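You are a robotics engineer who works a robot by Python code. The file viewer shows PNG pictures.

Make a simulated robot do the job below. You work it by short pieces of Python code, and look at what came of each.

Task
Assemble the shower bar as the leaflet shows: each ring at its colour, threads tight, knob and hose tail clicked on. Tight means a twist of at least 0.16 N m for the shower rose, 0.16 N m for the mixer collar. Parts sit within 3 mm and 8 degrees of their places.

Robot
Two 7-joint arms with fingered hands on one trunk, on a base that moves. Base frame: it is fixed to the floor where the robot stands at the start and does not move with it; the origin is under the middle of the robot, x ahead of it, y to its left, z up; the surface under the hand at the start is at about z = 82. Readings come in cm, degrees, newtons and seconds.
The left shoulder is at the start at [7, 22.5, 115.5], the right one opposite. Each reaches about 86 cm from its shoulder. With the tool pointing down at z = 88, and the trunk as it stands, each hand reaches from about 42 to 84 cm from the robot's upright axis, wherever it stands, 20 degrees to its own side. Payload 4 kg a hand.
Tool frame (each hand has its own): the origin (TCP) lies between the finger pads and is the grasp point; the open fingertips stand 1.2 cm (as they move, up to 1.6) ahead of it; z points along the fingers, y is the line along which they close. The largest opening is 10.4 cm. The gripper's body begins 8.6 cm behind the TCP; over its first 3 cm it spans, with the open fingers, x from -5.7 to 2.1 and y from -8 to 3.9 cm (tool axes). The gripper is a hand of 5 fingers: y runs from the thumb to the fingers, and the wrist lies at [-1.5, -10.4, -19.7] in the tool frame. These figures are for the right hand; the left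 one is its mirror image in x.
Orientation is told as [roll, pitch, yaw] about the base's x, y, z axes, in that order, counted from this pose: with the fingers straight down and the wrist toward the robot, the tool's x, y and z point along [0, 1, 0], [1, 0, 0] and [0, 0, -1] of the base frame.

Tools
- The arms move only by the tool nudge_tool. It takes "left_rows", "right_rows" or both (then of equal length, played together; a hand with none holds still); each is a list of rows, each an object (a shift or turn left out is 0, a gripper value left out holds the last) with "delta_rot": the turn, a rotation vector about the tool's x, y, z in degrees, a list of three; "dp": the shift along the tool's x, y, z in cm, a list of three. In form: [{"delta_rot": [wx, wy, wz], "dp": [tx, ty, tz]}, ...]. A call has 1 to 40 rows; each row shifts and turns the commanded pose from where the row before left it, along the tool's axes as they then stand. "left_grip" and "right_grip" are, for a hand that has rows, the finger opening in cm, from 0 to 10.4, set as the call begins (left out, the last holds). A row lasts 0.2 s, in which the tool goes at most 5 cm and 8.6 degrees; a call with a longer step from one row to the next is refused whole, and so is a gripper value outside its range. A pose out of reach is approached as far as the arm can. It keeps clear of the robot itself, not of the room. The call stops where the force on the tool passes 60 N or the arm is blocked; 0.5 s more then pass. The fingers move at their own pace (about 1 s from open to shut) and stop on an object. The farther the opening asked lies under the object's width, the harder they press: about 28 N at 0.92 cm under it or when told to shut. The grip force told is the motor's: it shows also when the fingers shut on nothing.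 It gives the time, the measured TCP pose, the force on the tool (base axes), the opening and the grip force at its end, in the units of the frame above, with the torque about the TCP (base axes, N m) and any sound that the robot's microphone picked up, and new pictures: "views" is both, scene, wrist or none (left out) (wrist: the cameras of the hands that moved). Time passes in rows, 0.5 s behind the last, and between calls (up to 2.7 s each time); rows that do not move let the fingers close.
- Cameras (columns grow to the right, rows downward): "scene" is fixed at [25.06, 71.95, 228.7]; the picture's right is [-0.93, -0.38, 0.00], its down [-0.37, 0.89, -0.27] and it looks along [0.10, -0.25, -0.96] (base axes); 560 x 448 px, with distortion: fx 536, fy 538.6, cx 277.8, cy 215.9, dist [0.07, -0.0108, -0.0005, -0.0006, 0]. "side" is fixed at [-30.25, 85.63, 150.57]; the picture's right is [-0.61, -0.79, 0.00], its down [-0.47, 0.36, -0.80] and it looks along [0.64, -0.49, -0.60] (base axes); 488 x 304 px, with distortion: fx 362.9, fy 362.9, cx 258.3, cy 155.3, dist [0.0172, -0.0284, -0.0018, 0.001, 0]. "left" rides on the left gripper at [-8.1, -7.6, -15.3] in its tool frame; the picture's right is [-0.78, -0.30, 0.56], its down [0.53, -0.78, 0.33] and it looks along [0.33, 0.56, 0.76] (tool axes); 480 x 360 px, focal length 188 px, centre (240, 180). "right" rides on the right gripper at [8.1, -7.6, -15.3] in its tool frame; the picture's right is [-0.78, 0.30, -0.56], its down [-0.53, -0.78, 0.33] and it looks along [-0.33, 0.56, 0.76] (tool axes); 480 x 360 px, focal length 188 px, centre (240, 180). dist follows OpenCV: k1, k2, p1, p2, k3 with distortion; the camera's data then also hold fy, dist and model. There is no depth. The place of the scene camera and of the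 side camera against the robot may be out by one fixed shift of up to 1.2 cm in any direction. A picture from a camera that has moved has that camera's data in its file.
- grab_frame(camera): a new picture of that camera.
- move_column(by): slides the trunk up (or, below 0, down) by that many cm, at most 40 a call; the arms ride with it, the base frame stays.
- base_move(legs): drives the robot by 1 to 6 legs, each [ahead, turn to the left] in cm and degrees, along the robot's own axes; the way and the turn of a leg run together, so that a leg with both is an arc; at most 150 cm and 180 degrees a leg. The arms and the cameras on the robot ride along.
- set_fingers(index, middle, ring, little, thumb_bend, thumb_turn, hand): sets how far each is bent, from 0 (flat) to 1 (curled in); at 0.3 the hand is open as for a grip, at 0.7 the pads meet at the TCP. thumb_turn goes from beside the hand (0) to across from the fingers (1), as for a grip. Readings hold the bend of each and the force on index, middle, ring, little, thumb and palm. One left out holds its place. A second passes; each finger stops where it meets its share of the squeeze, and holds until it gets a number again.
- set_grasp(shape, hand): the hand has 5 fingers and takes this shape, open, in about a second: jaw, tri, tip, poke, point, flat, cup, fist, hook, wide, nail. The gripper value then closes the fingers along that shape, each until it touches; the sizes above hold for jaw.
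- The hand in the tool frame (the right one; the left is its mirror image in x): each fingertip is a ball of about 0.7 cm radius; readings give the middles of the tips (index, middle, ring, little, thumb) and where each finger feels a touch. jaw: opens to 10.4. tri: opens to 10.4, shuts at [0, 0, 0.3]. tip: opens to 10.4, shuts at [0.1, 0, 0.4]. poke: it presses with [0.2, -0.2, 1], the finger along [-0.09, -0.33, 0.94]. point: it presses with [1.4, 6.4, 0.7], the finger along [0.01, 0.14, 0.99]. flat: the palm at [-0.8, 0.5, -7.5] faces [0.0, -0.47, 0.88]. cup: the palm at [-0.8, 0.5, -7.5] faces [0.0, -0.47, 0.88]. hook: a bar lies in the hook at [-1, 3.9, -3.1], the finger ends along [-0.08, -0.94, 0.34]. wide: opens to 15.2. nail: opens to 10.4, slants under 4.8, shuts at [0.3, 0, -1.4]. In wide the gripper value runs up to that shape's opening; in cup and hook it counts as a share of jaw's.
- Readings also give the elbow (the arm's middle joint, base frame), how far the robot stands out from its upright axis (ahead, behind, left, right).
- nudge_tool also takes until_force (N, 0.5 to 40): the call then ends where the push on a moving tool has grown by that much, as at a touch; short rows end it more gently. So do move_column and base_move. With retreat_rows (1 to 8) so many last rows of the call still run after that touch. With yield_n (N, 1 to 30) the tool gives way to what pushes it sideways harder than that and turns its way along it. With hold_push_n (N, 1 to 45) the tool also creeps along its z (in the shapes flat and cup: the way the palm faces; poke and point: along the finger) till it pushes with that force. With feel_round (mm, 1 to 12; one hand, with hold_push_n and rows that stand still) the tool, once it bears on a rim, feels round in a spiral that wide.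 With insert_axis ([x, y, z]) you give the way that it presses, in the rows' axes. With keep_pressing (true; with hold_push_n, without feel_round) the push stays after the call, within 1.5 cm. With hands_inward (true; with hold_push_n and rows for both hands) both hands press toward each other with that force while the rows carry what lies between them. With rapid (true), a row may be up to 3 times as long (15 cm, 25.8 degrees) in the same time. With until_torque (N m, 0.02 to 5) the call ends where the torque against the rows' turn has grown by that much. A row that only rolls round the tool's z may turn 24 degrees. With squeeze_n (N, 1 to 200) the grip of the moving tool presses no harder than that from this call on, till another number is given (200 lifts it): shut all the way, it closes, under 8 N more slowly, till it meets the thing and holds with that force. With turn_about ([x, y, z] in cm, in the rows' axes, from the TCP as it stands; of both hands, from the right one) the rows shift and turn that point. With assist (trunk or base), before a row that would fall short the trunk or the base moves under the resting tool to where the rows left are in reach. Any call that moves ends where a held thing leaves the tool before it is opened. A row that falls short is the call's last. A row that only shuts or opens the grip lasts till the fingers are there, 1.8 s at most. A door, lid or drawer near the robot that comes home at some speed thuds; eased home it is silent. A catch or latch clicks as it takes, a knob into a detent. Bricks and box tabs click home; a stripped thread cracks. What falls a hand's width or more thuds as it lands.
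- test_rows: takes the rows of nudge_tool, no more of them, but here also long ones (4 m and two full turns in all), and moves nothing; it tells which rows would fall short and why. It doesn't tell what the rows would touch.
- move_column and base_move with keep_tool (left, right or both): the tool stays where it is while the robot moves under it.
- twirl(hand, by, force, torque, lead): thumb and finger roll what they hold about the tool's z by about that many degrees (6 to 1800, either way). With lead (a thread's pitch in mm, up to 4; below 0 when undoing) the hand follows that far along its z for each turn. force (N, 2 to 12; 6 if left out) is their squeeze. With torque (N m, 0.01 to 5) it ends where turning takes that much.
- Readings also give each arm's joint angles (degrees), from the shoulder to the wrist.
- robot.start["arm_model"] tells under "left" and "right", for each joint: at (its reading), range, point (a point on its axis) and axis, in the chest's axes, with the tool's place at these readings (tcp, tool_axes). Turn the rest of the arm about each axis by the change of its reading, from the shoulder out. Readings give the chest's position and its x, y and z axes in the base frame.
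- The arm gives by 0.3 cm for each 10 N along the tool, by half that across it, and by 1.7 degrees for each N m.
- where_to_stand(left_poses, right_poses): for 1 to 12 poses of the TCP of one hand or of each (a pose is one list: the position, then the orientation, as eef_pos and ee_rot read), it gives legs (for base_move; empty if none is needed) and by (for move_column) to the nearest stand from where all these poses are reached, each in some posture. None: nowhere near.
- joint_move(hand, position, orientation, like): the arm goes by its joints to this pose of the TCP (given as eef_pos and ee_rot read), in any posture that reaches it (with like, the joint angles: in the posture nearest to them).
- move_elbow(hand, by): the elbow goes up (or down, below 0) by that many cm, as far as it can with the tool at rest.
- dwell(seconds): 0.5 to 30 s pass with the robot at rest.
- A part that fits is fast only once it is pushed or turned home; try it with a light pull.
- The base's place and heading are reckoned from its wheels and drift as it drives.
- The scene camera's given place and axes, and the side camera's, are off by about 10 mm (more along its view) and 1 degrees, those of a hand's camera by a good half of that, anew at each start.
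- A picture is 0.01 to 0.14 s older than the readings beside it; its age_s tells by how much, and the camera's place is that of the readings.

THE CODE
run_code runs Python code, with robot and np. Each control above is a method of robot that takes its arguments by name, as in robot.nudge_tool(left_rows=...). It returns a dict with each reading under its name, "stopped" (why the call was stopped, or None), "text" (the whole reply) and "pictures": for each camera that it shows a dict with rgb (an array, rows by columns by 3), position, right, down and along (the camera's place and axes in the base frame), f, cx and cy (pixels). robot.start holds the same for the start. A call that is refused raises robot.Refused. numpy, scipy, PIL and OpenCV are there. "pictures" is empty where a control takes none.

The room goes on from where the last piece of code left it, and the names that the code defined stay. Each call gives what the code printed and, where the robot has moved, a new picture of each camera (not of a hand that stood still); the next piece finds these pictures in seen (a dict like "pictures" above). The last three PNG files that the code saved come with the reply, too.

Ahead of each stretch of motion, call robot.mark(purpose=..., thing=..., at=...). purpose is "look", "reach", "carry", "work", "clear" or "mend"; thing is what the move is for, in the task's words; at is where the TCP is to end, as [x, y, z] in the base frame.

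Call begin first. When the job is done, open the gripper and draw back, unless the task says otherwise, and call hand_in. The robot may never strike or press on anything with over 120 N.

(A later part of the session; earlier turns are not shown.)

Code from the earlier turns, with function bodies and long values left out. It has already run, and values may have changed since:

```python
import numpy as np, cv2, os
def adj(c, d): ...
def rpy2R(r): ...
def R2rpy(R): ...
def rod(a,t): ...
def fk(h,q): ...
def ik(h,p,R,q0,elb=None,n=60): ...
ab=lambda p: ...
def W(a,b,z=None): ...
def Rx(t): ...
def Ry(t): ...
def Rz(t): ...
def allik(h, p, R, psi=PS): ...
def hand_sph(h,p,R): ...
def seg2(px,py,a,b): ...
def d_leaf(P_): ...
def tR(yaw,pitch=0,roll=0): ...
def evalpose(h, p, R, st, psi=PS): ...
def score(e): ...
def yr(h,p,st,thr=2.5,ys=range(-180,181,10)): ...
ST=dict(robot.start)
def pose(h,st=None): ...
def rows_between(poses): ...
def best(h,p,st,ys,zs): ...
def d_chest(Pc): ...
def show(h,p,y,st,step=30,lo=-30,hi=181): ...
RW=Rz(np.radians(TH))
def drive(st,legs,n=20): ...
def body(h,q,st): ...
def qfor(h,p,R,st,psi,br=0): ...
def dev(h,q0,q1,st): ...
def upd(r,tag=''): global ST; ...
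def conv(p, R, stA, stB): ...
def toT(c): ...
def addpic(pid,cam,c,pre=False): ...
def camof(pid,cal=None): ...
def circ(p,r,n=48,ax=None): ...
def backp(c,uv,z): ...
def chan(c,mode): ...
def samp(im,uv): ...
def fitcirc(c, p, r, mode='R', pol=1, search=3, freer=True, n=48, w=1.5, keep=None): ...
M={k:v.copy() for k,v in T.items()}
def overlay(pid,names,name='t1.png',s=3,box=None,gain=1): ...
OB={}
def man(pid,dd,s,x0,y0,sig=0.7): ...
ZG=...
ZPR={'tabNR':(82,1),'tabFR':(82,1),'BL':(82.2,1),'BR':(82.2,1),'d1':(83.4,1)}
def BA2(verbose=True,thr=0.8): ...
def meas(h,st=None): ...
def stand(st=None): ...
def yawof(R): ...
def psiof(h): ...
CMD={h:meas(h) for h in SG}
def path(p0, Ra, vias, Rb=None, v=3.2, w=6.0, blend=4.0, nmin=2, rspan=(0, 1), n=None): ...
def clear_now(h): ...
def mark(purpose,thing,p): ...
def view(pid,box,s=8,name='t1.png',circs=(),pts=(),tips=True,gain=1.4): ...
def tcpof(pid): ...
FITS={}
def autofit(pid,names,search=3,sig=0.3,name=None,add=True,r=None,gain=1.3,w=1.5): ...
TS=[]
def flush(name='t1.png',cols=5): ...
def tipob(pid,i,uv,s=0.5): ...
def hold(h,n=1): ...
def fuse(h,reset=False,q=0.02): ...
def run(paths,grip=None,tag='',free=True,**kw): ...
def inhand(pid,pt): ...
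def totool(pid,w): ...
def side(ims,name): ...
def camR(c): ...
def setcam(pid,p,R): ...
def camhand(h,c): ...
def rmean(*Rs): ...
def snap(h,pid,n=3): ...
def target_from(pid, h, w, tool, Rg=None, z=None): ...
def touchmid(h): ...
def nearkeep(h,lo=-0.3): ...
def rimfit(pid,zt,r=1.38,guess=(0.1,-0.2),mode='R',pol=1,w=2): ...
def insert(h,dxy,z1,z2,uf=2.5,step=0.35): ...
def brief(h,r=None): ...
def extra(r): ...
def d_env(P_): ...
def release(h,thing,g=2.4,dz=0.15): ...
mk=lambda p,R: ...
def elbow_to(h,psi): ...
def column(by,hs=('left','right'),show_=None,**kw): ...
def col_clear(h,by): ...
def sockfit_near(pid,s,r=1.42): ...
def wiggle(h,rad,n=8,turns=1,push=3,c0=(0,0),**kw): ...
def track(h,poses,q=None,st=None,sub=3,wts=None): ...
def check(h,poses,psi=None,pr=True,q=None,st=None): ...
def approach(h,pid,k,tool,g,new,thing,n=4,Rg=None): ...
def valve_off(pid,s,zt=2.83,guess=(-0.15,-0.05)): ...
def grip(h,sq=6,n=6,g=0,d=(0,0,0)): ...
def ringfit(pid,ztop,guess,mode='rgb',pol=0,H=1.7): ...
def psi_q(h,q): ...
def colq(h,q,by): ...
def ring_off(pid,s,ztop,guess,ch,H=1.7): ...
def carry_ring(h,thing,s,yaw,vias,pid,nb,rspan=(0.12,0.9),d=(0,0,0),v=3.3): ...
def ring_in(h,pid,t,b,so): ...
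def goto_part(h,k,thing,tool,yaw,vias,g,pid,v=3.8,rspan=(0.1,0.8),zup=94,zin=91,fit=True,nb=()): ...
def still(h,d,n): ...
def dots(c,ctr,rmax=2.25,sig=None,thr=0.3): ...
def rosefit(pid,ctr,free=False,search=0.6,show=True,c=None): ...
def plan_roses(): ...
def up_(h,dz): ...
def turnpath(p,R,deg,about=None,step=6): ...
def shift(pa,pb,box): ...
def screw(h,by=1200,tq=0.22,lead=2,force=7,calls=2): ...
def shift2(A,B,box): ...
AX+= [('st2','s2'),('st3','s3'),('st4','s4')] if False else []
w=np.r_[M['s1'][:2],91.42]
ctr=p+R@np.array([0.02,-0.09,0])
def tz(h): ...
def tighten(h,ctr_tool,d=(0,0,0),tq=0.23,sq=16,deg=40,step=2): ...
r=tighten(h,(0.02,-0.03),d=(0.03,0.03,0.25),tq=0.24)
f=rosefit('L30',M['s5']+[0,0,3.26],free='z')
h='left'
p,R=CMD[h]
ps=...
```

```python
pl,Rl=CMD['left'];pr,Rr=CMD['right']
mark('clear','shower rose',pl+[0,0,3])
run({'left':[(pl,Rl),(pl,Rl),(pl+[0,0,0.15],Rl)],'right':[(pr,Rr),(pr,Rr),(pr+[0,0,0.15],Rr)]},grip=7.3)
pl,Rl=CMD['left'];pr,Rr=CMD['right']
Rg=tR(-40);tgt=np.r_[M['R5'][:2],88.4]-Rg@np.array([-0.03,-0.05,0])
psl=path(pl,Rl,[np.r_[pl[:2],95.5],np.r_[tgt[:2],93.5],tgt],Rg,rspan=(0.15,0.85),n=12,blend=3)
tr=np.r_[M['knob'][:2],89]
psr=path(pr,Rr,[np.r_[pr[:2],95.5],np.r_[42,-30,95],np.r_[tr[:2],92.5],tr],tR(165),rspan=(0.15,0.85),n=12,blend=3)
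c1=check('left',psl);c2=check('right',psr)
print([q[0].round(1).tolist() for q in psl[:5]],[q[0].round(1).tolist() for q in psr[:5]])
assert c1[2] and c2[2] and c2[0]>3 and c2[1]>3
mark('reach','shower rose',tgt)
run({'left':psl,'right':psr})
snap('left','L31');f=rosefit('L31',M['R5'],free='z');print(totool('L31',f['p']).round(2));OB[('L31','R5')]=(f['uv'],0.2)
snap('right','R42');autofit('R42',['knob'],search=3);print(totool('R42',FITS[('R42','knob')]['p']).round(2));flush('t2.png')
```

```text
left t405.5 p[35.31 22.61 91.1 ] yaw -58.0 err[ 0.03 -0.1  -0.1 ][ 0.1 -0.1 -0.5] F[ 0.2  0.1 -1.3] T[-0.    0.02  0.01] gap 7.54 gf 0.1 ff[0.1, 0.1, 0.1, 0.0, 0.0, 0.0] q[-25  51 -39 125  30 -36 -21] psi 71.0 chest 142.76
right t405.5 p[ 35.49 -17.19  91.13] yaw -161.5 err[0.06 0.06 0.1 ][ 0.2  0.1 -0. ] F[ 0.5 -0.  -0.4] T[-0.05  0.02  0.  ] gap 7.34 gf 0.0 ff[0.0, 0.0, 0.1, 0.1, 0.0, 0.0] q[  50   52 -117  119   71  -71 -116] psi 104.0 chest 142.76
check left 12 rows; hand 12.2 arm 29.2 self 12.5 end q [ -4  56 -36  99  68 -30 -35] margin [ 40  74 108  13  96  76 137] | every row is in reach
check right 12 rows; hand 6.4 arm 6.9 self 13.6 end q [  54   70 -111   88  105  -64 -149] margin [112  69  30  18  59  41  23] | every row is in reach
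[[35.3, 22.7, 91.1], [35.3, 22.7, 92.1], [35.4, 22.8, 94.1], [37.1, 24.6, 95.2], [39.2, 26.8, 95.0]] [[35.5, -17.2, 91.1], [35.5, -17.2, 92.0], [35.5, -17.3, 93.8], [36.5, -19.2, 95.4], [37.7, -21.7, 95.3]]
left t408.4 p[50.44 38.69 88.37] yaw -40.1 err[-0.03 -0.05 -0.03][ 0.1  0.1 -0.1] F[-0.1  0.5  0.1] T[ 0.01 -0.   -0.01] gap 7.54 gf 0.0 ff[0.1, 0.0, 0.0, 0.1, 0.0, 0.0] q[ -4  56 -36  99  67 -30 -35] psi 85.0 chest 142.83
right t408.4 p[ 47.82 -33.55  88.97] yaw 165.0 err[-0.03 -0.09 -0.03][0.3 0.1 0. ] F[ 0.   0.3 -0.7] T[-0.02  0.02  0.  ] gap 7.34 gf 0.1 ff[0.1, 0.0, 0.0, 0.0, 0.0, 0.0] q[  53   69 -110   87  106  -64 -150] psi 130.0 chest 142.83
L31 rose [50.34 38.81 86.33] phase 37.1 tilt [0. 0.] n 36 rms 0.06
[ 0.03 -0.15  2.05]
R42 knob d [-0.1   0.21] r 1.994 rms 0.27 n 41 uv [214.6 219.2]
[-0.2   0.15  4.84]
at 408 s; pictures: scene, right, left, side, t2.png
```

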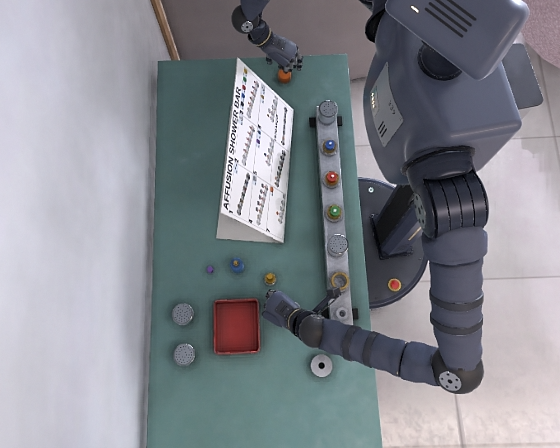

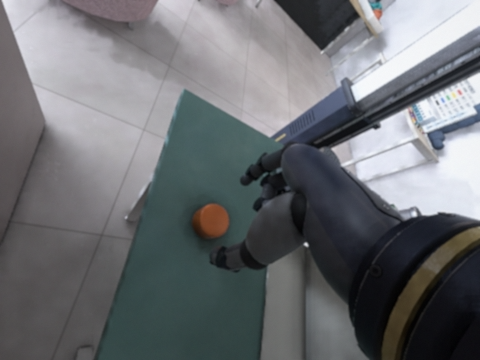

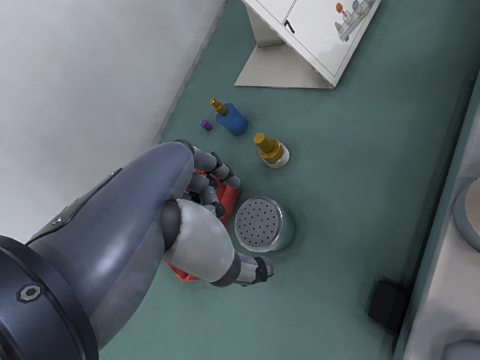

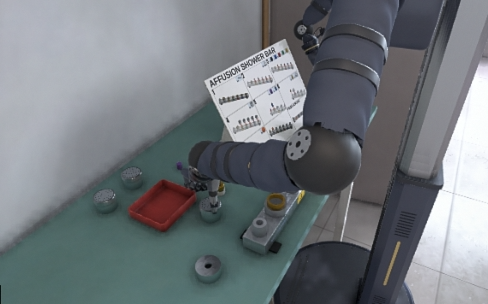

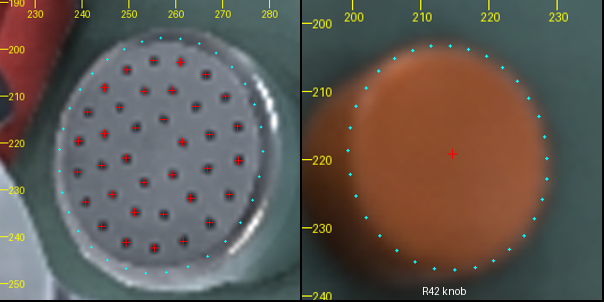

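```python
def pick_rose(pid,f,new):
    h='left';t=totool(pid,f['p']);p,R=CMD[h];tgt=p+R@(t-np.array([0.02,0.02,-0.45]))
    mark('reach','shower rose',tgt)
    run({h:path(p,R,[tgt],n=3)},grip=6.8)
    grip(h,sq=10,n=3);print(ST.get('left_touch'))
    snap(h,new);f2=rosefit(new,inhand(new,(0.02,0.02,-0.45)),free=True);t2=totool(new,f2['p']);print('in tool',t2.round(2));flush('t2.png');return t2,f2
t2,f2=pick_rose('L31',f,'L32')
h='left';p,R=CMD[h];Rg=tR(-70);tgt=np.r_[M['s2'][:2],93.3]-Rg@np.array([t2[0],t2[1],0])
ps=path(p,R,[np.r_[p[:2],93],[42.5,22,96.5],[38.5,1,96],np.r_[tgt[:2],95.2],tgt],Rg,v=3.6,rspan=(0.15,0.85));ck=check(h,ps)
print([q[0].round(1).tolist() for q in ps])
if ST['left_finger_gap']>4.4 and np.abs(t2[:2]).max()<0.3 and ck[2] and ck[0]>3:
    mark('carry','shower rose',tgt);run({h:ps})
    snap(h,'L33');f=rosefit('L33',inhand('L33',t2),free=True);print(totool('L33',f['p']).round(2),(f['p']-M['s2']).round(2))
    f1=rosefit('L33',M['s1']+[0,0,3.26],free='z');flush('t2.png')
    view('L33',(170,90,350,340),4,'t1.png',[(M['s2'],1.93),(M['s2']+[0,0,-1.2],1.93),(M['s2']+[0,0,-1.2],2.45),(M['s3'],1.93)],tips=False)
```

```text
left t409.4 p[50.26 38.65 85.87] yaw -40.1 err[-0.07 -0.17 -0.01][-0. -0. -0.] F[-1.  -0.8  0.7] T[-0.01 -0.02 -0.01] gap 7.02 gf 0.0 ff[0.1, 0.1, 0.0, 0.1, 0.0, 0.0] q[ -3  53 -38  94  70 -28 -40] psi 85.0 chest 142.83
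left t411.5 p[50.23 38.64 85.89] yaw -40.2 err[-0.07 -0.12  0.01][ 0.   0.  -0.1] F[ 0.2 -0.1  0.1] T[-0.04  0.02 -0.02] gap 4.77 gf 9.8 ff[9.4, 0.0, 0.0, 0.1, 9.6, 0.0] q[ -3  53 -38  94  70 -28 -40] psi 85.0 chest 142.83
     {'left_touch': [[0.07, 2.57, 0.49], None, None, None, [-0.07, -2.89, 0.38]]}
[[0.07, 2.57, 0.49], None, None, None, [-0.07, -2.89, 0.38]]
L32 rose [50.23 38.81 86.36] phase 38.3 tilt [ 0.1 -0.3] n 35 rms 0.08
in tool [ 0.06 -0.12 -0.52]
check left 18 rows; hand 8.4 arm 23.8 self 4.5 end q [ -9   5 -68 107   2 -63 -14] margin [ 54  28  79  14  94  48 132] | every row is in reach
[[50.3, 38.7, 85.9], [50.3, 38.7, 87.1], [50.3, 38.7, 89.4], [49.7, 37.5, 92.6], [48.4, 34.6, 93.9], [46.9, 31.5, 94.5], [45.4, 28.3, 95.2], [44.0, 25.2, 95.8], [42.7, 21.9, 96.3], [41.8, 18.5, 96.4], [41.2, 15.1, 96.3], [40.5, 11.6, 96.3], [39.9, 8.2, 96.2], [39.2, 4.7, 96.1], [38.4, 1.3, 95.9], [37.4, -2.1, 95.7], [36.3, -5.4, 95.3], [35.6, -7.4, 94.4], [35.6, -7.6, 93.3]]
left t415.6 p[35.52 -7.55 93.38] yaw -69.8 err[-0.08  0.01  0.08][ 0.2 -0.   0.2] F[-0.5 -0.3 -1.3] T[-0.01  0.    0.01] gap 4.79 gf 10.2 ff[9.9, 0.1, 0.0, 0.1, 9.9, 0.0] q[ -9   5 -68 108   2 -63 -14] psi -10.0 chest 142.81
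     {'left_touch': [[-0.05, 2.66, 0.51], None, None, None, [-0.12, -2.92, 0.38]]}
L33 rose [35.53 -7.34 93.81] phase 8.5 tilt [ 0.  -0.3] n 34 rms 0.08
[ 0.06 -0.17 -0.46] [-0.09  0.08  5.67]
L33 rose [ 35.83 -17.51  91.28] phase 26.1 tilt [0. 0.] n 36 rms 0.08
at 416 s; pictures: scene, left, side, t2.png, t1.png
```

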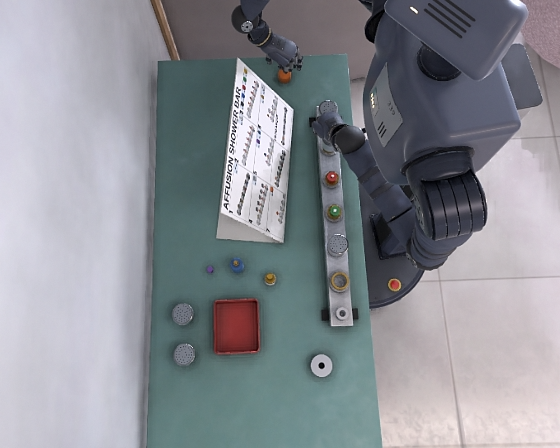

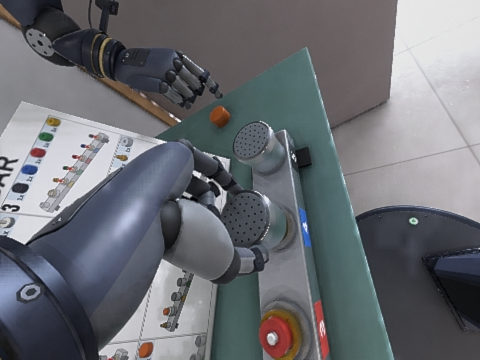

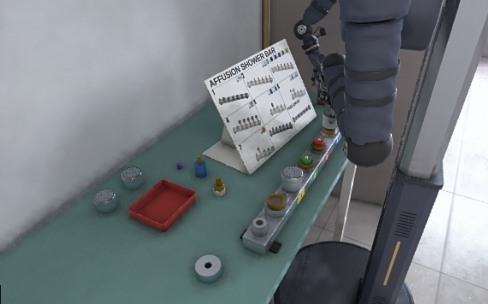

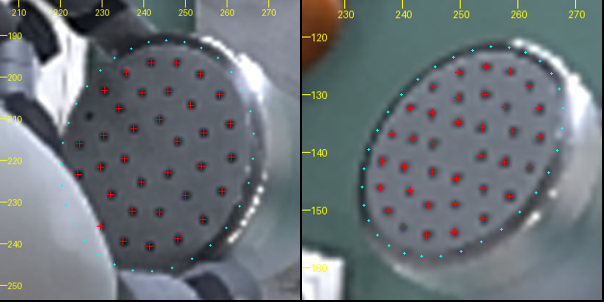

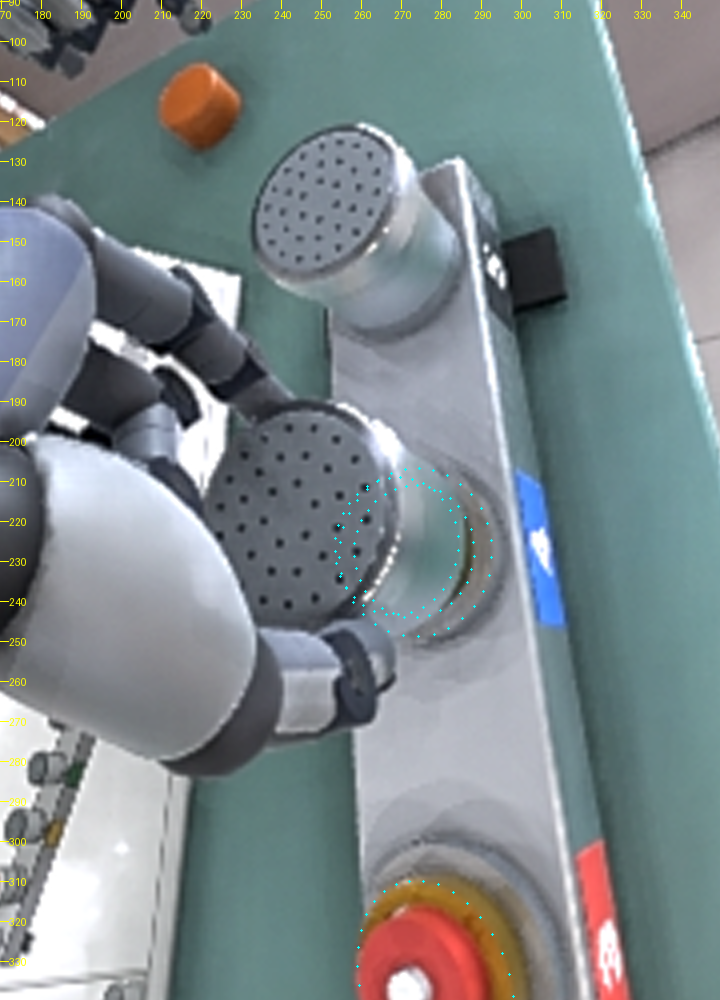

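```python
for i in (1,2,3,5): M[f'st{i}']=np.r_[M[f's{i}'][:2],M['st4'][2]]
for i in range(1,6): M[f'A{i}']=np.r_[M[f's{i}'][:2],91.38]
AX+=[('st3','s3'),('A1','s1'),('A5','s5'),('A2','s2'),('A3','s3'),('A4','s4')];ZG+=[['st3','st4'],['A1','A2','A3','A4','A5']];ZPR['A1']=(91.38,0.05)
autofit('L33',['st3'],search=2,w=1.2)
for pid,k in [('L33','A1'),('R39','A1'),('R40','A1'),('R41','A1'),('L29','A5'),('L30','A5')]:
    ff=rosefit(pid,M[k],free='z',show=False);OB[(pid,k)]=(ff['uv'],0.2)
autofit('L30',['st4'],search=2,w=1.2)
BA2(verbose=False)
f=rosefit('L33',f['p'],free='z',show=False);e=M['s2']-f['p'];print('socket-rose',e.round(2),'tcp',tcpof('L33')[0].round(2),CMD['left'][0].round(2));flush('t2.png')
print({k:M[k].round(2) for k in ['s1','s2','s3','s4','s5','A1','st3','mix']})
```

```text
L33 st3 d [-0.01 -0.06] r 0.41 rms 0.15 n 45 uv [270.9 338.8]
L33 rose [ 35.83 -17.51  91.28] phase 26.1 tilt [0. 0.] n 36 rms 0.08
R39 rose [ 35.78 -17.4   91.41] phase 27.6 tilt [0. 0.] n 33 rms 0.1
R40 rose [ 35.67 -17.38  91.36] phase 27.8 tilt [0. 0.] n 30 rms 0.12
R41 rose [ 35.65 -17.3   91.37] phase 27.7 tilt [0. 0.] n 35 rms 0.14
L29 rose [35.13 22.61 91.4 ] phase 55.1 tilt [0. 0.] n 36 rms 0.1
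L30 rose [35.26 22.62 91.36] phase 55.2 tilt [0. 0.] n 35 rms 0.06
L30 st4 d [ 0.11 -0.01] r 0.418 rms 0.15 n 48 uv [264.3 130.5]
L33 rose [35.48 -7.3  93.87] phase 8.4 tilt [0. 0.] n 34 rms 0.09
socket-rose [ 0.12 -0.12 -5.71] tcp [35.52 -7.48 93.37] [35.54 -7.56 93.36]
{'s1': array([ 35.74, -17.42,  88.15]), 's2': array([35.59, -7.42, 88.15]), 's3': array([35.44,  2.58, 88.15]), 's4': array([35.29, 12.59, 88.16]), 's5': array([35.14, 22.6 , 88.16]), 'A1': array([ 35.74, -17.42,  91.39]), 'st3': array([35.44,  2.58, 89.57]), 'mix': array([35.  , 32.11, 89.4 ])}
at 416 s; pictures: t2.png
```

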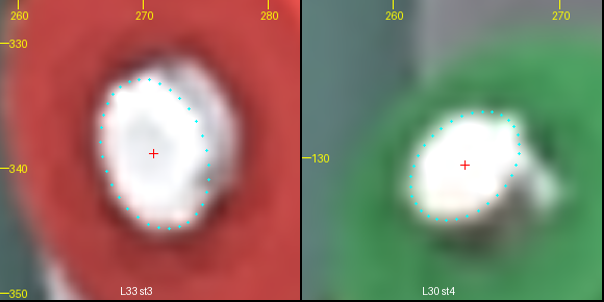

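```python
def seat_rose(s,e,t2,pid):
    h='left';p,R=CMD[h];d=R.T@np.array([e[0],e[1],0])
    mark('carry','shower rose',np.r_[p[:2],91.5])
    r=insert(h,d[:2],92.15,90.9,uf=3,step=0.25)
    snap(h,pid);f=rosefit(pid,inhand(pid,t2),free=True);print(totool(pid,f['p']).round(2));return r,f
r,f=seat_rose('s2',e,t2,'L34')
if r.get('stopped') and f['p'][2]<92.17 and np.abs(f['tilt']).max()<1.6:
    mark('work','shower rose',CMD[h][0]+[0,0,-0.6])
    tot,r=screw('left',by=1000,tq=0.09,lead=2.5,calls=1)
    snap(h,'L35');f=rosefit('L35',M['A2'],free=True);print(totool('L35',f['p']).round(2));f1=rosefit('L35',M['A1'],free='z')
flush('t2.png')
```

```text
left t417.6 p[35.69 -7.62 91.61] yaw -70.0 err[0.03 0.06 0.71][-0.1 -0.  -0.2] F[-1.1  0.9  0.1] T[-0.    0.01  0.03] gap 4.78 gf 10.1 ff[8.8, 0.1, 0.1, 0.0, 9.4, 0.0] q[ -9   5 -68 104   2 -60 -14] psi -9.0 chest 142.8
    stopped in row 7 (left hand): the force on the tool changed by as much as was asked; the commanded pose now lies on the row's line, as far along as th {'left_touch': [[-0.07, 2.53, 0.37], None, None, None, [-0.13, -3.01, 0.43]]}
L34 rose [35.61 -7.42 92.05] phase 8.3 tilt [-0.2 -0.1] n 36 rms 0.08
[ 0.01 -0.25 -0.49]
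left t469.1 p[35.74 -7.65 91.04] yaw -70.0 err[0. 0. 0.][0. 0. 0.] F[0.2 0.4 0.4] T[ 0.03 -0.03  0.03] gap 6.67 gf 0.1 ff[0.0, 0.1, 0.0, 0.1, 0.1, 0.0] q[ -9   5 -67 103   2 -59 -14] psi -9.0 chest 142.81
   rolled 804.0 strokes 26 | the twist at the wrist rose to the torque asked for
L35 rose [35.63 -7.42 91.43] phase 17.6 tilt [ 0.2 -0.4] n 36 rms 0.08
[-0.01 -0.27 -0.43]
L35 rose [ 35.83 -17.5   91.32] phase 25.9 tilt [0. 0.] n 36 rms 0.07
at 469 s; pictures: scene, left, side, t2.png
```

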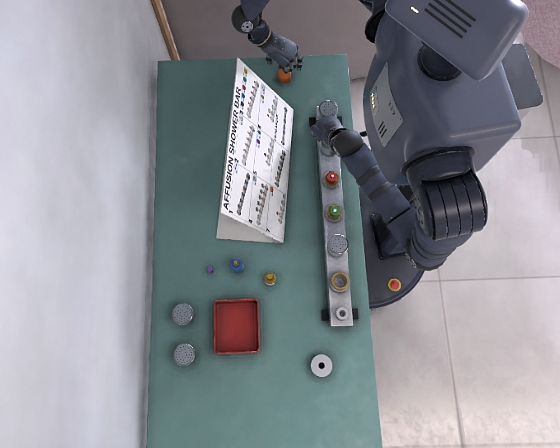

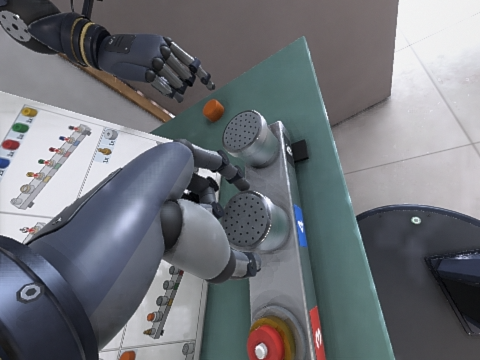

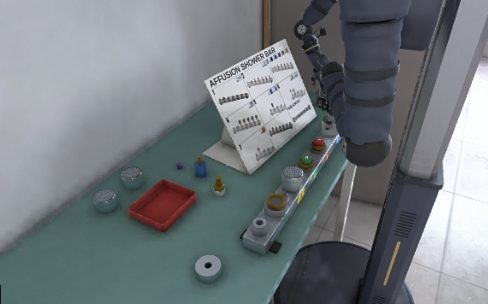

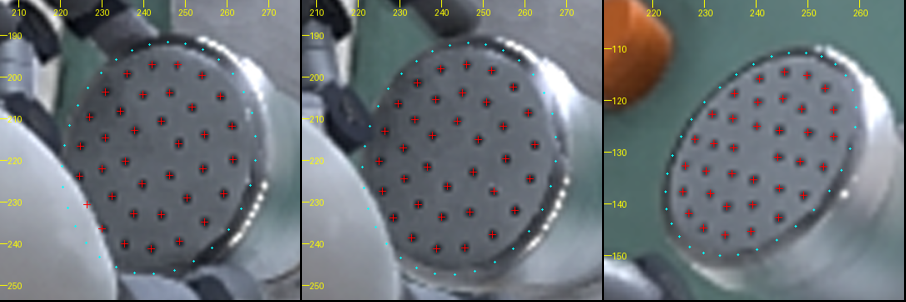

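```python
h='left';p,R=CMD[h]
ck=check(h,turnpath(p,R,-40,step=4))
def tighten(h,ctr_tool,d=(0,0,0),tq=0.23,sq=16,deg=40,step=2):
    r=grip(h,sq=sq,n=4,d=d);t0=tz(h)
    p,R=CMD[h];ctr=p+R@np.array([ctr_tool[0]-d[0],ctr_tool[1]-d[1],0])
    y0=yawof(R)
    r=run({h:turnpath(p,R,-deg,about=ctr,step=step)},until_torque=float(np.clip(tq-t0,0.05,0.33)))
    print('   twist before',round(t0,2),'after',round(tz(h),2),'wrist turned',round(y0-yawof(meas(h)[1]),1));return r
if ck[2] and ck[0]>3:
    r=tighten(h,(-0.01,-0.27),d=(0,-0.2,0),tq=0.24)
    snap(h,'L36');f=rosefit('L36',M['A2'],free=True);print(totool('L36',f['p']).round(2));f1=rosefit('L36',M['A1'],free='z');flush('t2.png')
```

```text
check left 10 rows; hand 9.5 arm 16.5 self 4.2 end q [ 12   4 -76  95  38 -67 -47] margin [ 57  27  71  41 126  48 125] | every row is in reach
left t470.4 p[35.63 -7.43 90.99] yaw -70.0 err[-0.04  0.04 -0.05][-0.1 -0.  -0. ] F[-0.4 -0.1 -0.2] T[-0.06 -0.03  0.02] gap 4.71 gf 16.2 ff[15.8, 0.1, 0.1, 0.1, 14.2, 0.0] q[ -9   5 -67 103   2 -59 -14] psi -9.0 chest 142.81
     {'left_touch': [[0.07, 2.62, 0.42], None, None, None, [0.04, -2.83, 0.41]]}
left t471.9 p[35.74 -7.53 90.99] yaw -75.7 err[ 0.14 -0.08 -0.03][-0.1 -0.1 34.3] F[-0.7  0.4  0.7] T[ 0.01 -0.04  0.23] gap 4.66 gf 16.4 ff[16.3, 0.0, 0.0, 0.0, 14.8, 0.0] q[ -6   6 -69 103   8 -60 -18] psi -5.0 chest 142.86
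    stopped in row 4 (left hand): the torque grew by the amount asked; the commanded pose is now the measured one {'left_touch': [[0.04, 2.56, 0.46], None, None, None, [-0.36, -2.87, 0.35]]}
   twist before 0.02 after 0.23 wrist turned 5.7
L36 rose [35.66 -7.48 91.33] phase 17.5 tilt [-0.1 -0.5] n 35 rms 0.09
[-0.08 -0.1  -0.38]
L36 rose [ 35.83 -17.53  91.31] phase 25.9 tilt [0. 0.] n 35 rms 0.09
at 472 s; pictures: scene, left, side, t2.png
```

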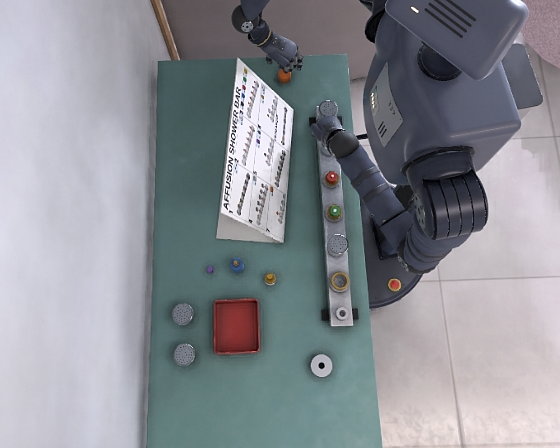

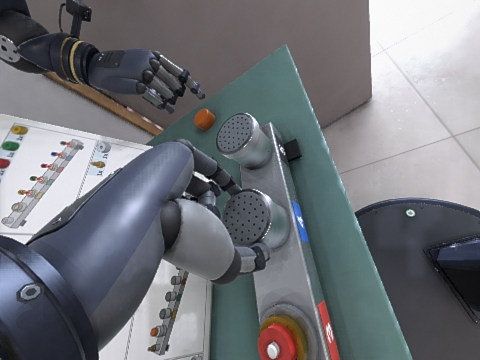

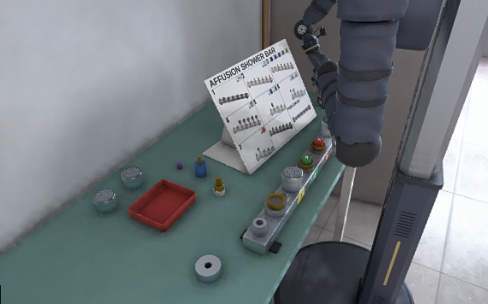

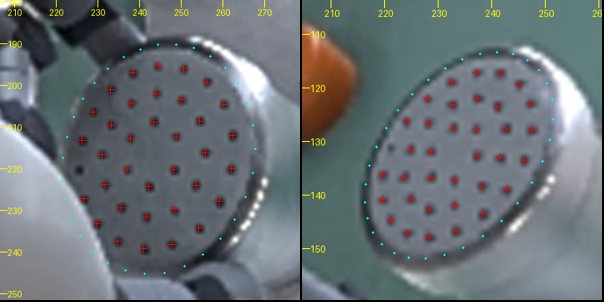

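```python
for pid in ['L35','L36']:
    for k in ['A1','A2']:
        ff=rosefit(pid,M[k],free='z',show=False);OB[(pid,k)]=(ff['uv'],0.2)
h='left';p,R=CMD[h]
Rg=tR(-10);tgt=np.r_[M['R3'][:2],88.3]-Rg@np.array([0.02,0.02,0])
ps=path(p+[0,0,0.15],R,[np.r_[p[:2],96],[40,12,96.5],[50,33,96],np.r_[tgt[:2]-[1,0],93.5],tgt],Rg,v=4.0,rspan=(0.15,0.85),blend=5);ck=check(h,[(p,R)]+ps)
print([q[0].round(1).tolist() for q in ps])
c2=check(h,path(tgt,Rg,[tgt-[0,0,2.5]]),q=ck[3])
if ck[2] and ck[0]>2.5 and ck[1]>3:
    mark('clear','shower rose',p+[0,0,3]);run({h:[(p,R),(p,R),(p+[0,0,0.15],R)]},grip=7.3)
    ps[0]=CMD[h]
    mark('reach','shower rose',tgt);run({h:ps})
    snap(h,'L37');f=rosefit('L37',M['R3'],free='z');print(totool('L37',f['p']).round(2));OB[('L37','R3')]=(f['uv'],0.2);flush('t2.png')
```

```text
L35 rose [ 35.83 -17.5   91.32] phase 25.9 tilt [0. 0.] n 36 rms 0.07
L35 rose [35.62 -7.42 91.45] phase 17.5 tilt [0. 0.] n 36 rms 0.07
L36 rose [ 35.83 -17.53  91.31] phase 25.9 tilt [0. 0.] n 35 rms 0.09
L36 rose [35.65 -7.47 91.36] phase 17.5 tilt [0. 0.] n 35 rms 0.08
check left 23 rows; hand 3.7 arm 16.1 self 4.7 end q [ 31  21 -31  53  41 -40 -13] margin [ 54  29  78  15 122  46 152] | every row is in reach
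[[35.7, -7.5, 91.1], [35.7, -7.5, 92.4], [35.9, -6.9, 94.8], [36.6, -3.4, 96.1], [37.5, 0.4, 96.2], [38.3, 4.2, 96.3], [39.1, 7.9, 96.4], [40.2, 11.6, 96.4], [41.6, 15.3, 96.4], [43.2, 18.8, 96.3], [44.9, 22.2, 96.3], [46.5, 25.7, 96.2], [48.2, 29.2, 96.1], [50.7, 32.2, 95.9], [54.1, 33.9, 95.6], [57.8, 34.8, 95.3], [61.6, 35.7, 94.9], [65.3, 36.6, 94.5], [69.0, 37.5, 94.2], [72.8, 38.4, 93.7], [76.0, 39.0, 92.0], [76.9, 39.1, 89.6], [77.2, 39.1, 88.3]]
check left 2 rows; hand 3.7 arm 16.1 self 8.9 end q [ 33  18 -31  46  44 -35 -18] margin [ 97  41 116  44 120  75 154] | not tested
left t473.5 p[35.72 -7.44 91.14] yaw -76.0 err[-0.02  0.1   0.  ][-0.1 -0.  -0.3] F[ 0.2 -0.2 -0.8] T[-0.04 -0.02  0.  ] gap 7.31 gf 0.0 ff[0.0, 0.0, 0.1, 0.1, 0.0, 0.0] q[ -5   6 -69 103   8 -60 -19] psi -4.0 chest 142.86
left t478.3 p[77.15 39.05 88.35] yaw -10.4 err[-0.01 -0.1   0.05][-0.1 -0.1 -0.4] F[-1.2 -0.1  0.1] T[ 0.   -0.01 -0.01] gap 7.31 gf 0.1 ff[0.1, 0.1, 0.0, 0.0, 0.0, 0.0] q[ 31  21 -31  54  41 -40 -14] psi 41.0 chest 142.78
L37 rose [77.16 39.17 86.38] phase 25.4 tilt [0. 0.] n 36 rms 0.08
[ 0.11 -0.04  1.92]
at 478 s; pictures: scene, left, side, t2.png
```

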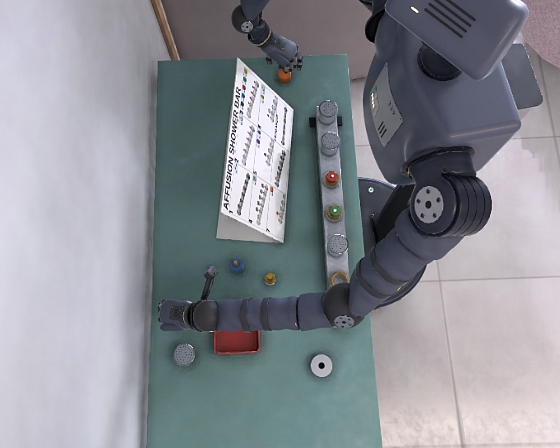

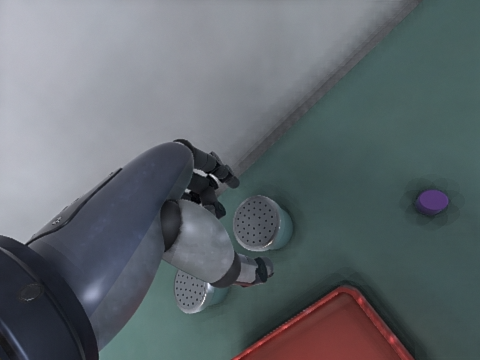

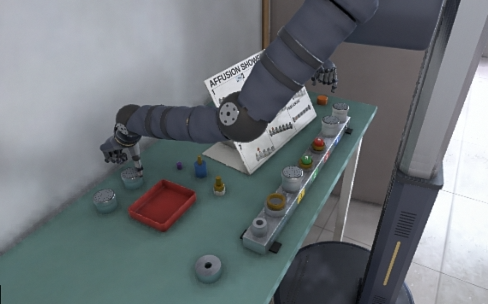

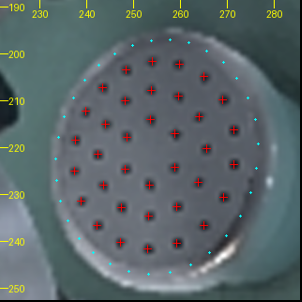

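```python
autofit('L37',['pur'],search=3);TS.clear()
t2,f2=pick_rose('L37',f,'L38')
h='left';p,R=CMD[h];Rg=tR(-62);tgt=np.r_[M['s3'][:2],93.3]-Rg@np.array([t2[0],t2[1],0])
ps=path(p,R,[np.r_[p[:2]-[0.5,0],93],[51,34,96],[42,19,96.5],np.r_[tgt[:2]+[0.5,0.5],95.4],tgt],Rg,v=3.8,rspan=(0.2,0.9),blend=5);ck=check(h,ps)
print([q[0].round(1).tolist() for q in ps])
if ST['left_finger_gap']>4.4 and np.abs(t2[:2]).max()<0.3 and ck[2] and ck[0]>2.5:
    mark('carry','shower rose',tgt);run({h:ps})
    snap(h,'L39');f=rosefit('L39',inhand('L39',t2),free=True);print(totool('L39',f['p']).round(2),(f['p']-M['s3']).round(2))
    f1=rosefit('L39',M['A2'],free='z');OB[('L39','A2')]=(f1['uv'],0.2);autofit('L39',['st4'],search=2,w=1.2);flush('t2.png')
    BA2(verbose=False);f=rosefit('L39',f['p'],free='z',show=False);e=M['s3']-f['p'];print('socket-rose',e.round(2))
    view('L39',(170,90,350,360),4,'t1.png',[(M['s3'],1.93),(M['s3']+[0,0,-1.2],1.93),(M['s3']+[0,0,-1.2],2.45),(M['s4'],1.93)],tips=False)
```

```text
L37 pur d [-0.04 -0.03] r 0.76 rms 0.15 n 43 uv [433.  199.3]
left t479.3 p[77.28 39.22 85.96] yaw -10.4 err[ 0.16  0.06 -0.01][ 0.1 -0.1 -0. ] F[ 0.1  0.6 -0.1] T[0.01 0.02 0.03] gap 6.84 gf 0.0 ff[0.1, 0.0, 0.0, 0.1, 0.0, 0.0] q[ 33  19 -31  46  44 -35 -19] psi 40.0 chest 142.78
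left t481.2 p[77.11 39.15 86.02] yaw -10.4 err[-0.08 -0.04  0.06][ 0.  -0.1 -0. ] F[-0.6  0.6  0.4] T[ 0.01 -0.02  0.04] gap 4.91 gf 10.0 ff[9.9, 0.0, 0.1, 0.0, 9.5, 0.1] q[ 32  19 -31  47  44 -35 -18] psi 40.0 chest 142.78
     {'left_touch': [[-0.1, 2.52, 0.4], None, None, None, [-0.05, -2.93, 0.38]]}
[[-0.1, 2.52, 0.4], None, None, None, [-0.05, -2.93, 0.38]]
L38 rose [77.09 39.22 86.36] phase 24.3 tilt [-0.1 -0.5] n 36 rms 0.07
in tool [ 0.01 -0.11 -0.44]
check left 20 rows; hand 3.6 arm 16.1 self 6.5 end q [-15  19 -59 120   4 -59 -12] margin [ 51  42  88  14 120  53 154] | every row is in reach
[[77.2, 39.2, 86.0], [77.1, 39.2, 87.2], [76.8, 39.2, 89.7], [74.7, 38.8, 92.7], [71.2, 38.1, 93.6], [67.5, 37.3, 94.1], [63.8, 36.6, 94.5], [60.2, 35.9, 94.9], [56.5, 35.1, 95.4], [53.0, 34.0, 95.8], [50.0, 31.8, 96.0], [47.8, 28.7, 96.2], [45.9, 25.5, 96.3], [44.0, 22.2, 96.4], [42.2, 18.9, 96.4], [40.7, 15.5, 96.3], [39.4, 12.0, 96.0], [38.0, 8.4, 95.8], [36.7, 4.9, 95.4], [35.8, 2.8, 94.5], [35.5, 2.5, 93.3]]
left t485.7 p[35.63  2.27 93.36] yaw -61.9 err[ 0.14 -0.21  0.06][-0.   0.1  0.1] F[-1.  -0.2 -1.4] T[-0.01 -0.02  0.  ] gap 4.85 gf 9.7 ff[9.0, 0.0, 0.0, 0.1, 9.0, 0.0] q[-14  20 -60 120   4 -59 -11] psi -6.0 chest 142.78
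     {'left_touch': [[0.02, 2.61, 0.56], None, None, None, [0.03, -2.82, 0.4]]}
L39 rose [35.62  2.42 93.68] phase 33.0 tilt [ 0.1 -0. ] n 36 rms 0.07
[ 0.05 -0.1  -0.37] [ 0.18 -0.16  5.52]
L39 rose [35.6  -7.5  91.18] phase 17.7 tilt [0. 0.] n 36 rms 0.08
L39 st4 d [-0.12 -0.08] r 0.404 rms 0.15 n 46 uv [259.6 338.5]
L39 rose [35.67  2.44 93.78] phase 32.9 tilt [0. 0.] n 36 rms 0.06
socket-rose [-0.23  0.14 -5.62]
at 486 s; pictures: scene, left, side, t2.png, t1.png
```

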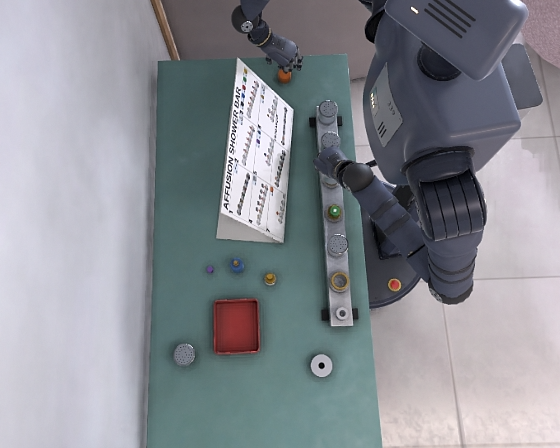

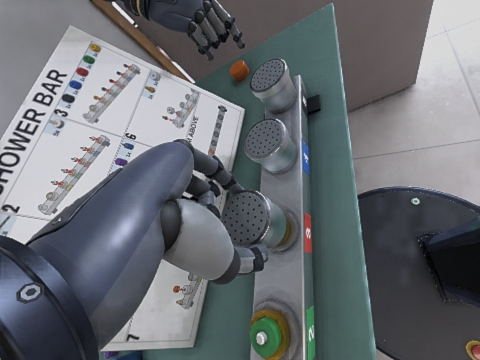

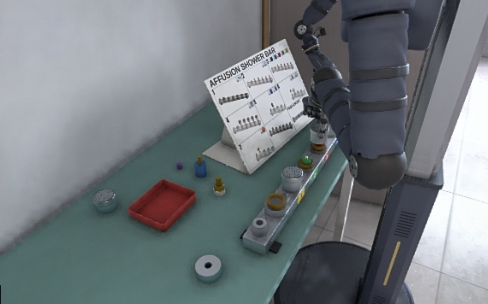

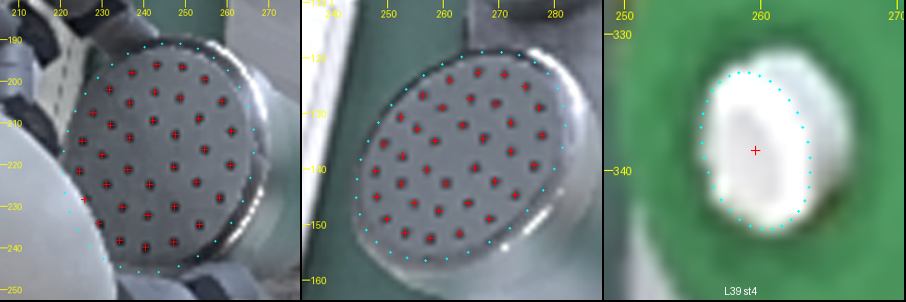

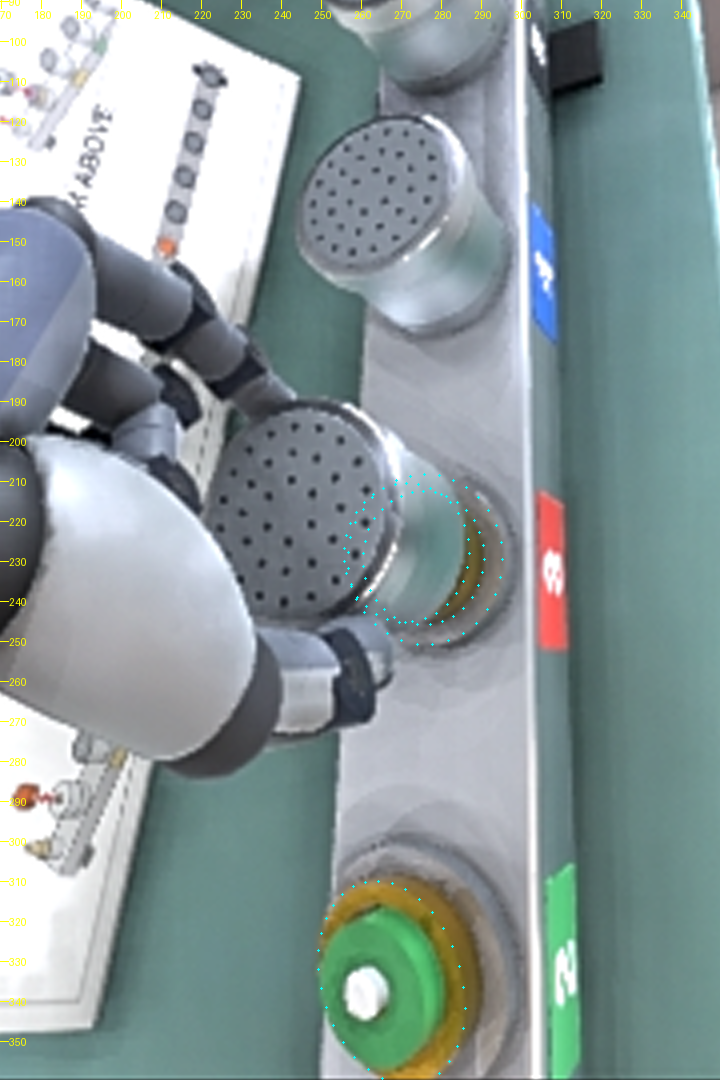

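```python
def finish_rose(k,e,t2,ids,nb):
    h='left'
    r,f=seat_rose('s'+k,e,t2,ids[0])
    if not(r.get('stopped') and f['p'][2]<92.17 and np.abs(f['tilt']).max()<1.6): flush('t2.png');print('NOT RESTING');return
    mark('work','shower rose',CMD[h][0]+[0,0,-0.6])
    tot,r=screw(h,by=1000,tq=0.09,lead=2.7,calls=1)
    snap(h,ids[1]);f=rosefit(ids[1],M['A'+k],free=True);t=totool(ids[1],f['p']);print(t.round(2))
    if not(r.get('stopped') and 'torque asked' in r['stopped'] and f['p'][2]<91.6 and np.abs(t[:2]).max()<0.5): flush('t2.png');print('NOT HOME');return
    r=tighten(h,t[:2],d=(t[0],t[1]+0.05,np.clip(t[2]+0.45,-0.2,0.3)),tq=0.25)
    snap(h,ids[2]);f=rosefit(ids[2],M['A'+k],free=True);OB[(ids[2],'A'+k)]=(f['uv'],0.2)
    for n_ in nb: f1=rosefit(ids[2],M[n_],free='z');OB[(ids[2],n_)]=(f1['uv'],0.2)
    flush('t2.png')
finish_rose('3',e*0.95,t2,['L40','L41','L42'],['A2'])
```

```text
left t487.6 p[35.46  2.47 91.55] yaw -61.9 err[0.08 0.03 0.65][-0.  0.  0.] F[ 0.4  0.5 -1. ] T[-0.02 -0.02 -0.03] gap 4.84 gf 9.8 ff[9.3, 0.1, 0.0, 0.0, 8.9, 0.1] q[-15  20 -60 117   4 -56 -11] psi -6.0 chest 142.78
    stopped in row 7 (left hand): the force on the tool changed by as much as was asked; the commanded pose now lies on the row's line, as far along as th {'left_touch': [[0.0, 2.63, 0.54], None, None, None, [0.01, -2.85, 0.5]]}
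L40 rose [35.44  2.6  91.94] phase 32.8 tilt [-0.1 -0.3] n 36 rms 0.06
[ 0.04 -0.13 -0.38]
left t533.3 p[35.4   2.44 91.06] yaw -61.9 err[0. 0. 0.][0. 0. 0.] F[ 0.  -0.9  0.8] T[0.   0.   0.01] gap 6.92 gf 0.1 ff[0.1, 0.0, 0.0, 0.0, 0.0, 0.1] q[-15  20 -60 116   4 -55 -11] psi -6.0 chest 142.78
   rolled 780.0 strokes 23 | the twist at the wrist rose to the torque asked for
L41 rose [35.4   2.56 91.37] phase 44.6 tilt [ 0.  -0.4] n 36 rms 0.08
[ 0.09 -0.13 -0.33]
left t534.8 p[35.39  2.57 90.93] yaw -61.9 err[-0.05  0.01 -0.01][0. 0. 0.] F[-0.3 -0.7  0.7] T[-0.02  0.03 -0.01] gap 4.74 gf 15.9 ff[14.6, 0.0, 0.0, 0.0, 14.7, 0.0] q[-15  20 -60 116   4 -54 -11] psi -6.0 chest 142.78
     {'left_touch': [[-0.03, 2.69, 0.35], None, None, None, [0.05, -2.79, 0.45]]}
left t536.7 p[35.47  2.51 90.86] yaw -70.0 err[ 0.09 -0.05 -0.08][ 0.  -0.2 31.9] F[-1.1  0.7 -0.5] T[ 0.01 -0.04  0.31] gap 4.7 gf 16.0 ff[16.0, 0.1, 0.0, 0.0, 16.3, 0.0] q[ -9  22 -63 115  12 -56 -17] psi 3.0 chest 142.78
    stopped in row 6 (left hand): the torque grew by the amount asked; the commanded pose is now the measured one {'left_touch': [[0.0, 2.73, 0.36], None, None, None, [-0.03, -2.83, 0.36]]}
   twist before -0.01 after 0.31 wrist turned 8.1
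L42 rose [35.42  2.54 91.37] phase 39.9 tilt [-0.4 -0.3] n 35 rms 0.09
L42 rose [35.61 -7.5  91.35] phase 17.7 tilt [0. 0.] n 35 rms 0.07
at 537 s; pictures: scene, left, side, t2.png
```

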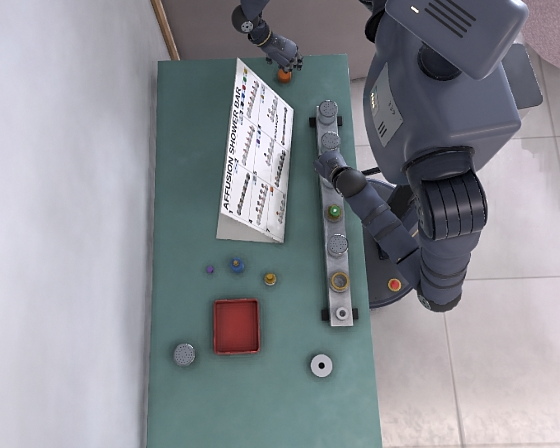

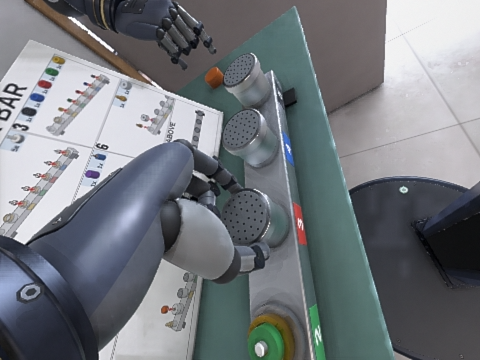

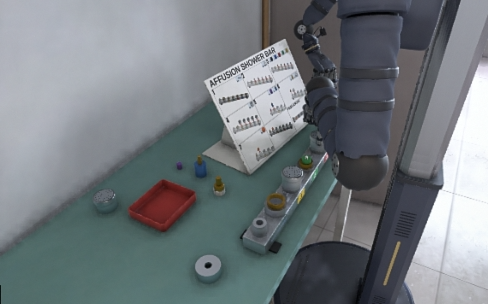

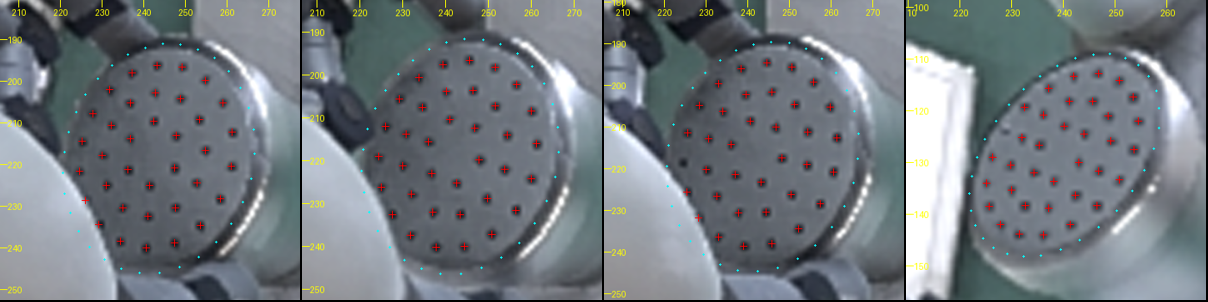

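```python
h='left';p,R=CMD[h]
for yaw in [-10,0,10,20]:
    Rg=tR(yaw);tgt=np.r_[M['R4'][:2],88.3]-Rg@np.array([0.02,0.02,0])
    ps=path(p+[0,0,0.15],R,[np.r_[p[:2],96],[40,16,96.5],[50,34,96],np.r_[tgt[:2]-[1,0.5],93.5],tgt],Rg,v=4.0,rspan=(0.15,0.85),blend=5);ck=check(h,[(p,R)]+ps)
    c2=check(h,path(tgt,Rg,[tgt-[0,0,2.5]]),q=ck[3])
    t=robot.test_rows(left_rows=rows_between([(p,R)]+ps+[(tgt-[0,0,2.5],Rg)]))['text'].split('\n')[0];print(yaw,t)
```

```text
check left 22 rows; hand 4.4 arm 16.8 self 6.3 end q [ 38  26 -31  38  64 -37 -37] margin [ 57  45  84  14 100  52 135] | every row is in reach
check left 2 rows; hand 4.4 arm 16.8 self 10.2 end q [ 41  22 -29  27  69 -34 -48] margin [104  45 116  25  95  78 124] | not tested
-10 every row is in reach
check left 22 rows; hand 5.0 arm 17.2 self 6.3 end q [ 34  26 -29  44  48 -36 -16] margin [ 55  45  84  14 116  52 155] | every row is in reach
check left 2 rows; hand 5.0 arm 17.2 self 10.2 end q [ 36  23 -29  35  53 -32 -23] margin [100  46 118  33 111  79 149] | not tested
0 every row is in reach
check left 23 rows; hand 5.0 arm 17.3 self 6.3 end q [ 32  24 -24  48  32 -38   3] margin [ 52  45  84  14 129  51 154] | every row is in reach
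check left 2 rows; hand 5.0 arm 17.3 self 9.9 end q [ 34  22 -25  40  34 -32  -1] margin [ 98  45 122  38 130  77 169] | not tested
10 every row is in reach
check left 25 rows; hand 5.1 arm 17.1 self 6.3 end q [ 30  21 -20  51  17 -41  18] margin [ 50  44  84  13 135  51 145] | every row is in reach
check left 2 rows; hand 5.1 arm 17.1 self 9.2 end q [ 32  19 -20  43  18 -35  17] margin [ 96  42 127  41 146  74 154] | not tested
20 every row is in reach
at 537 s; pictures: scene, side
```

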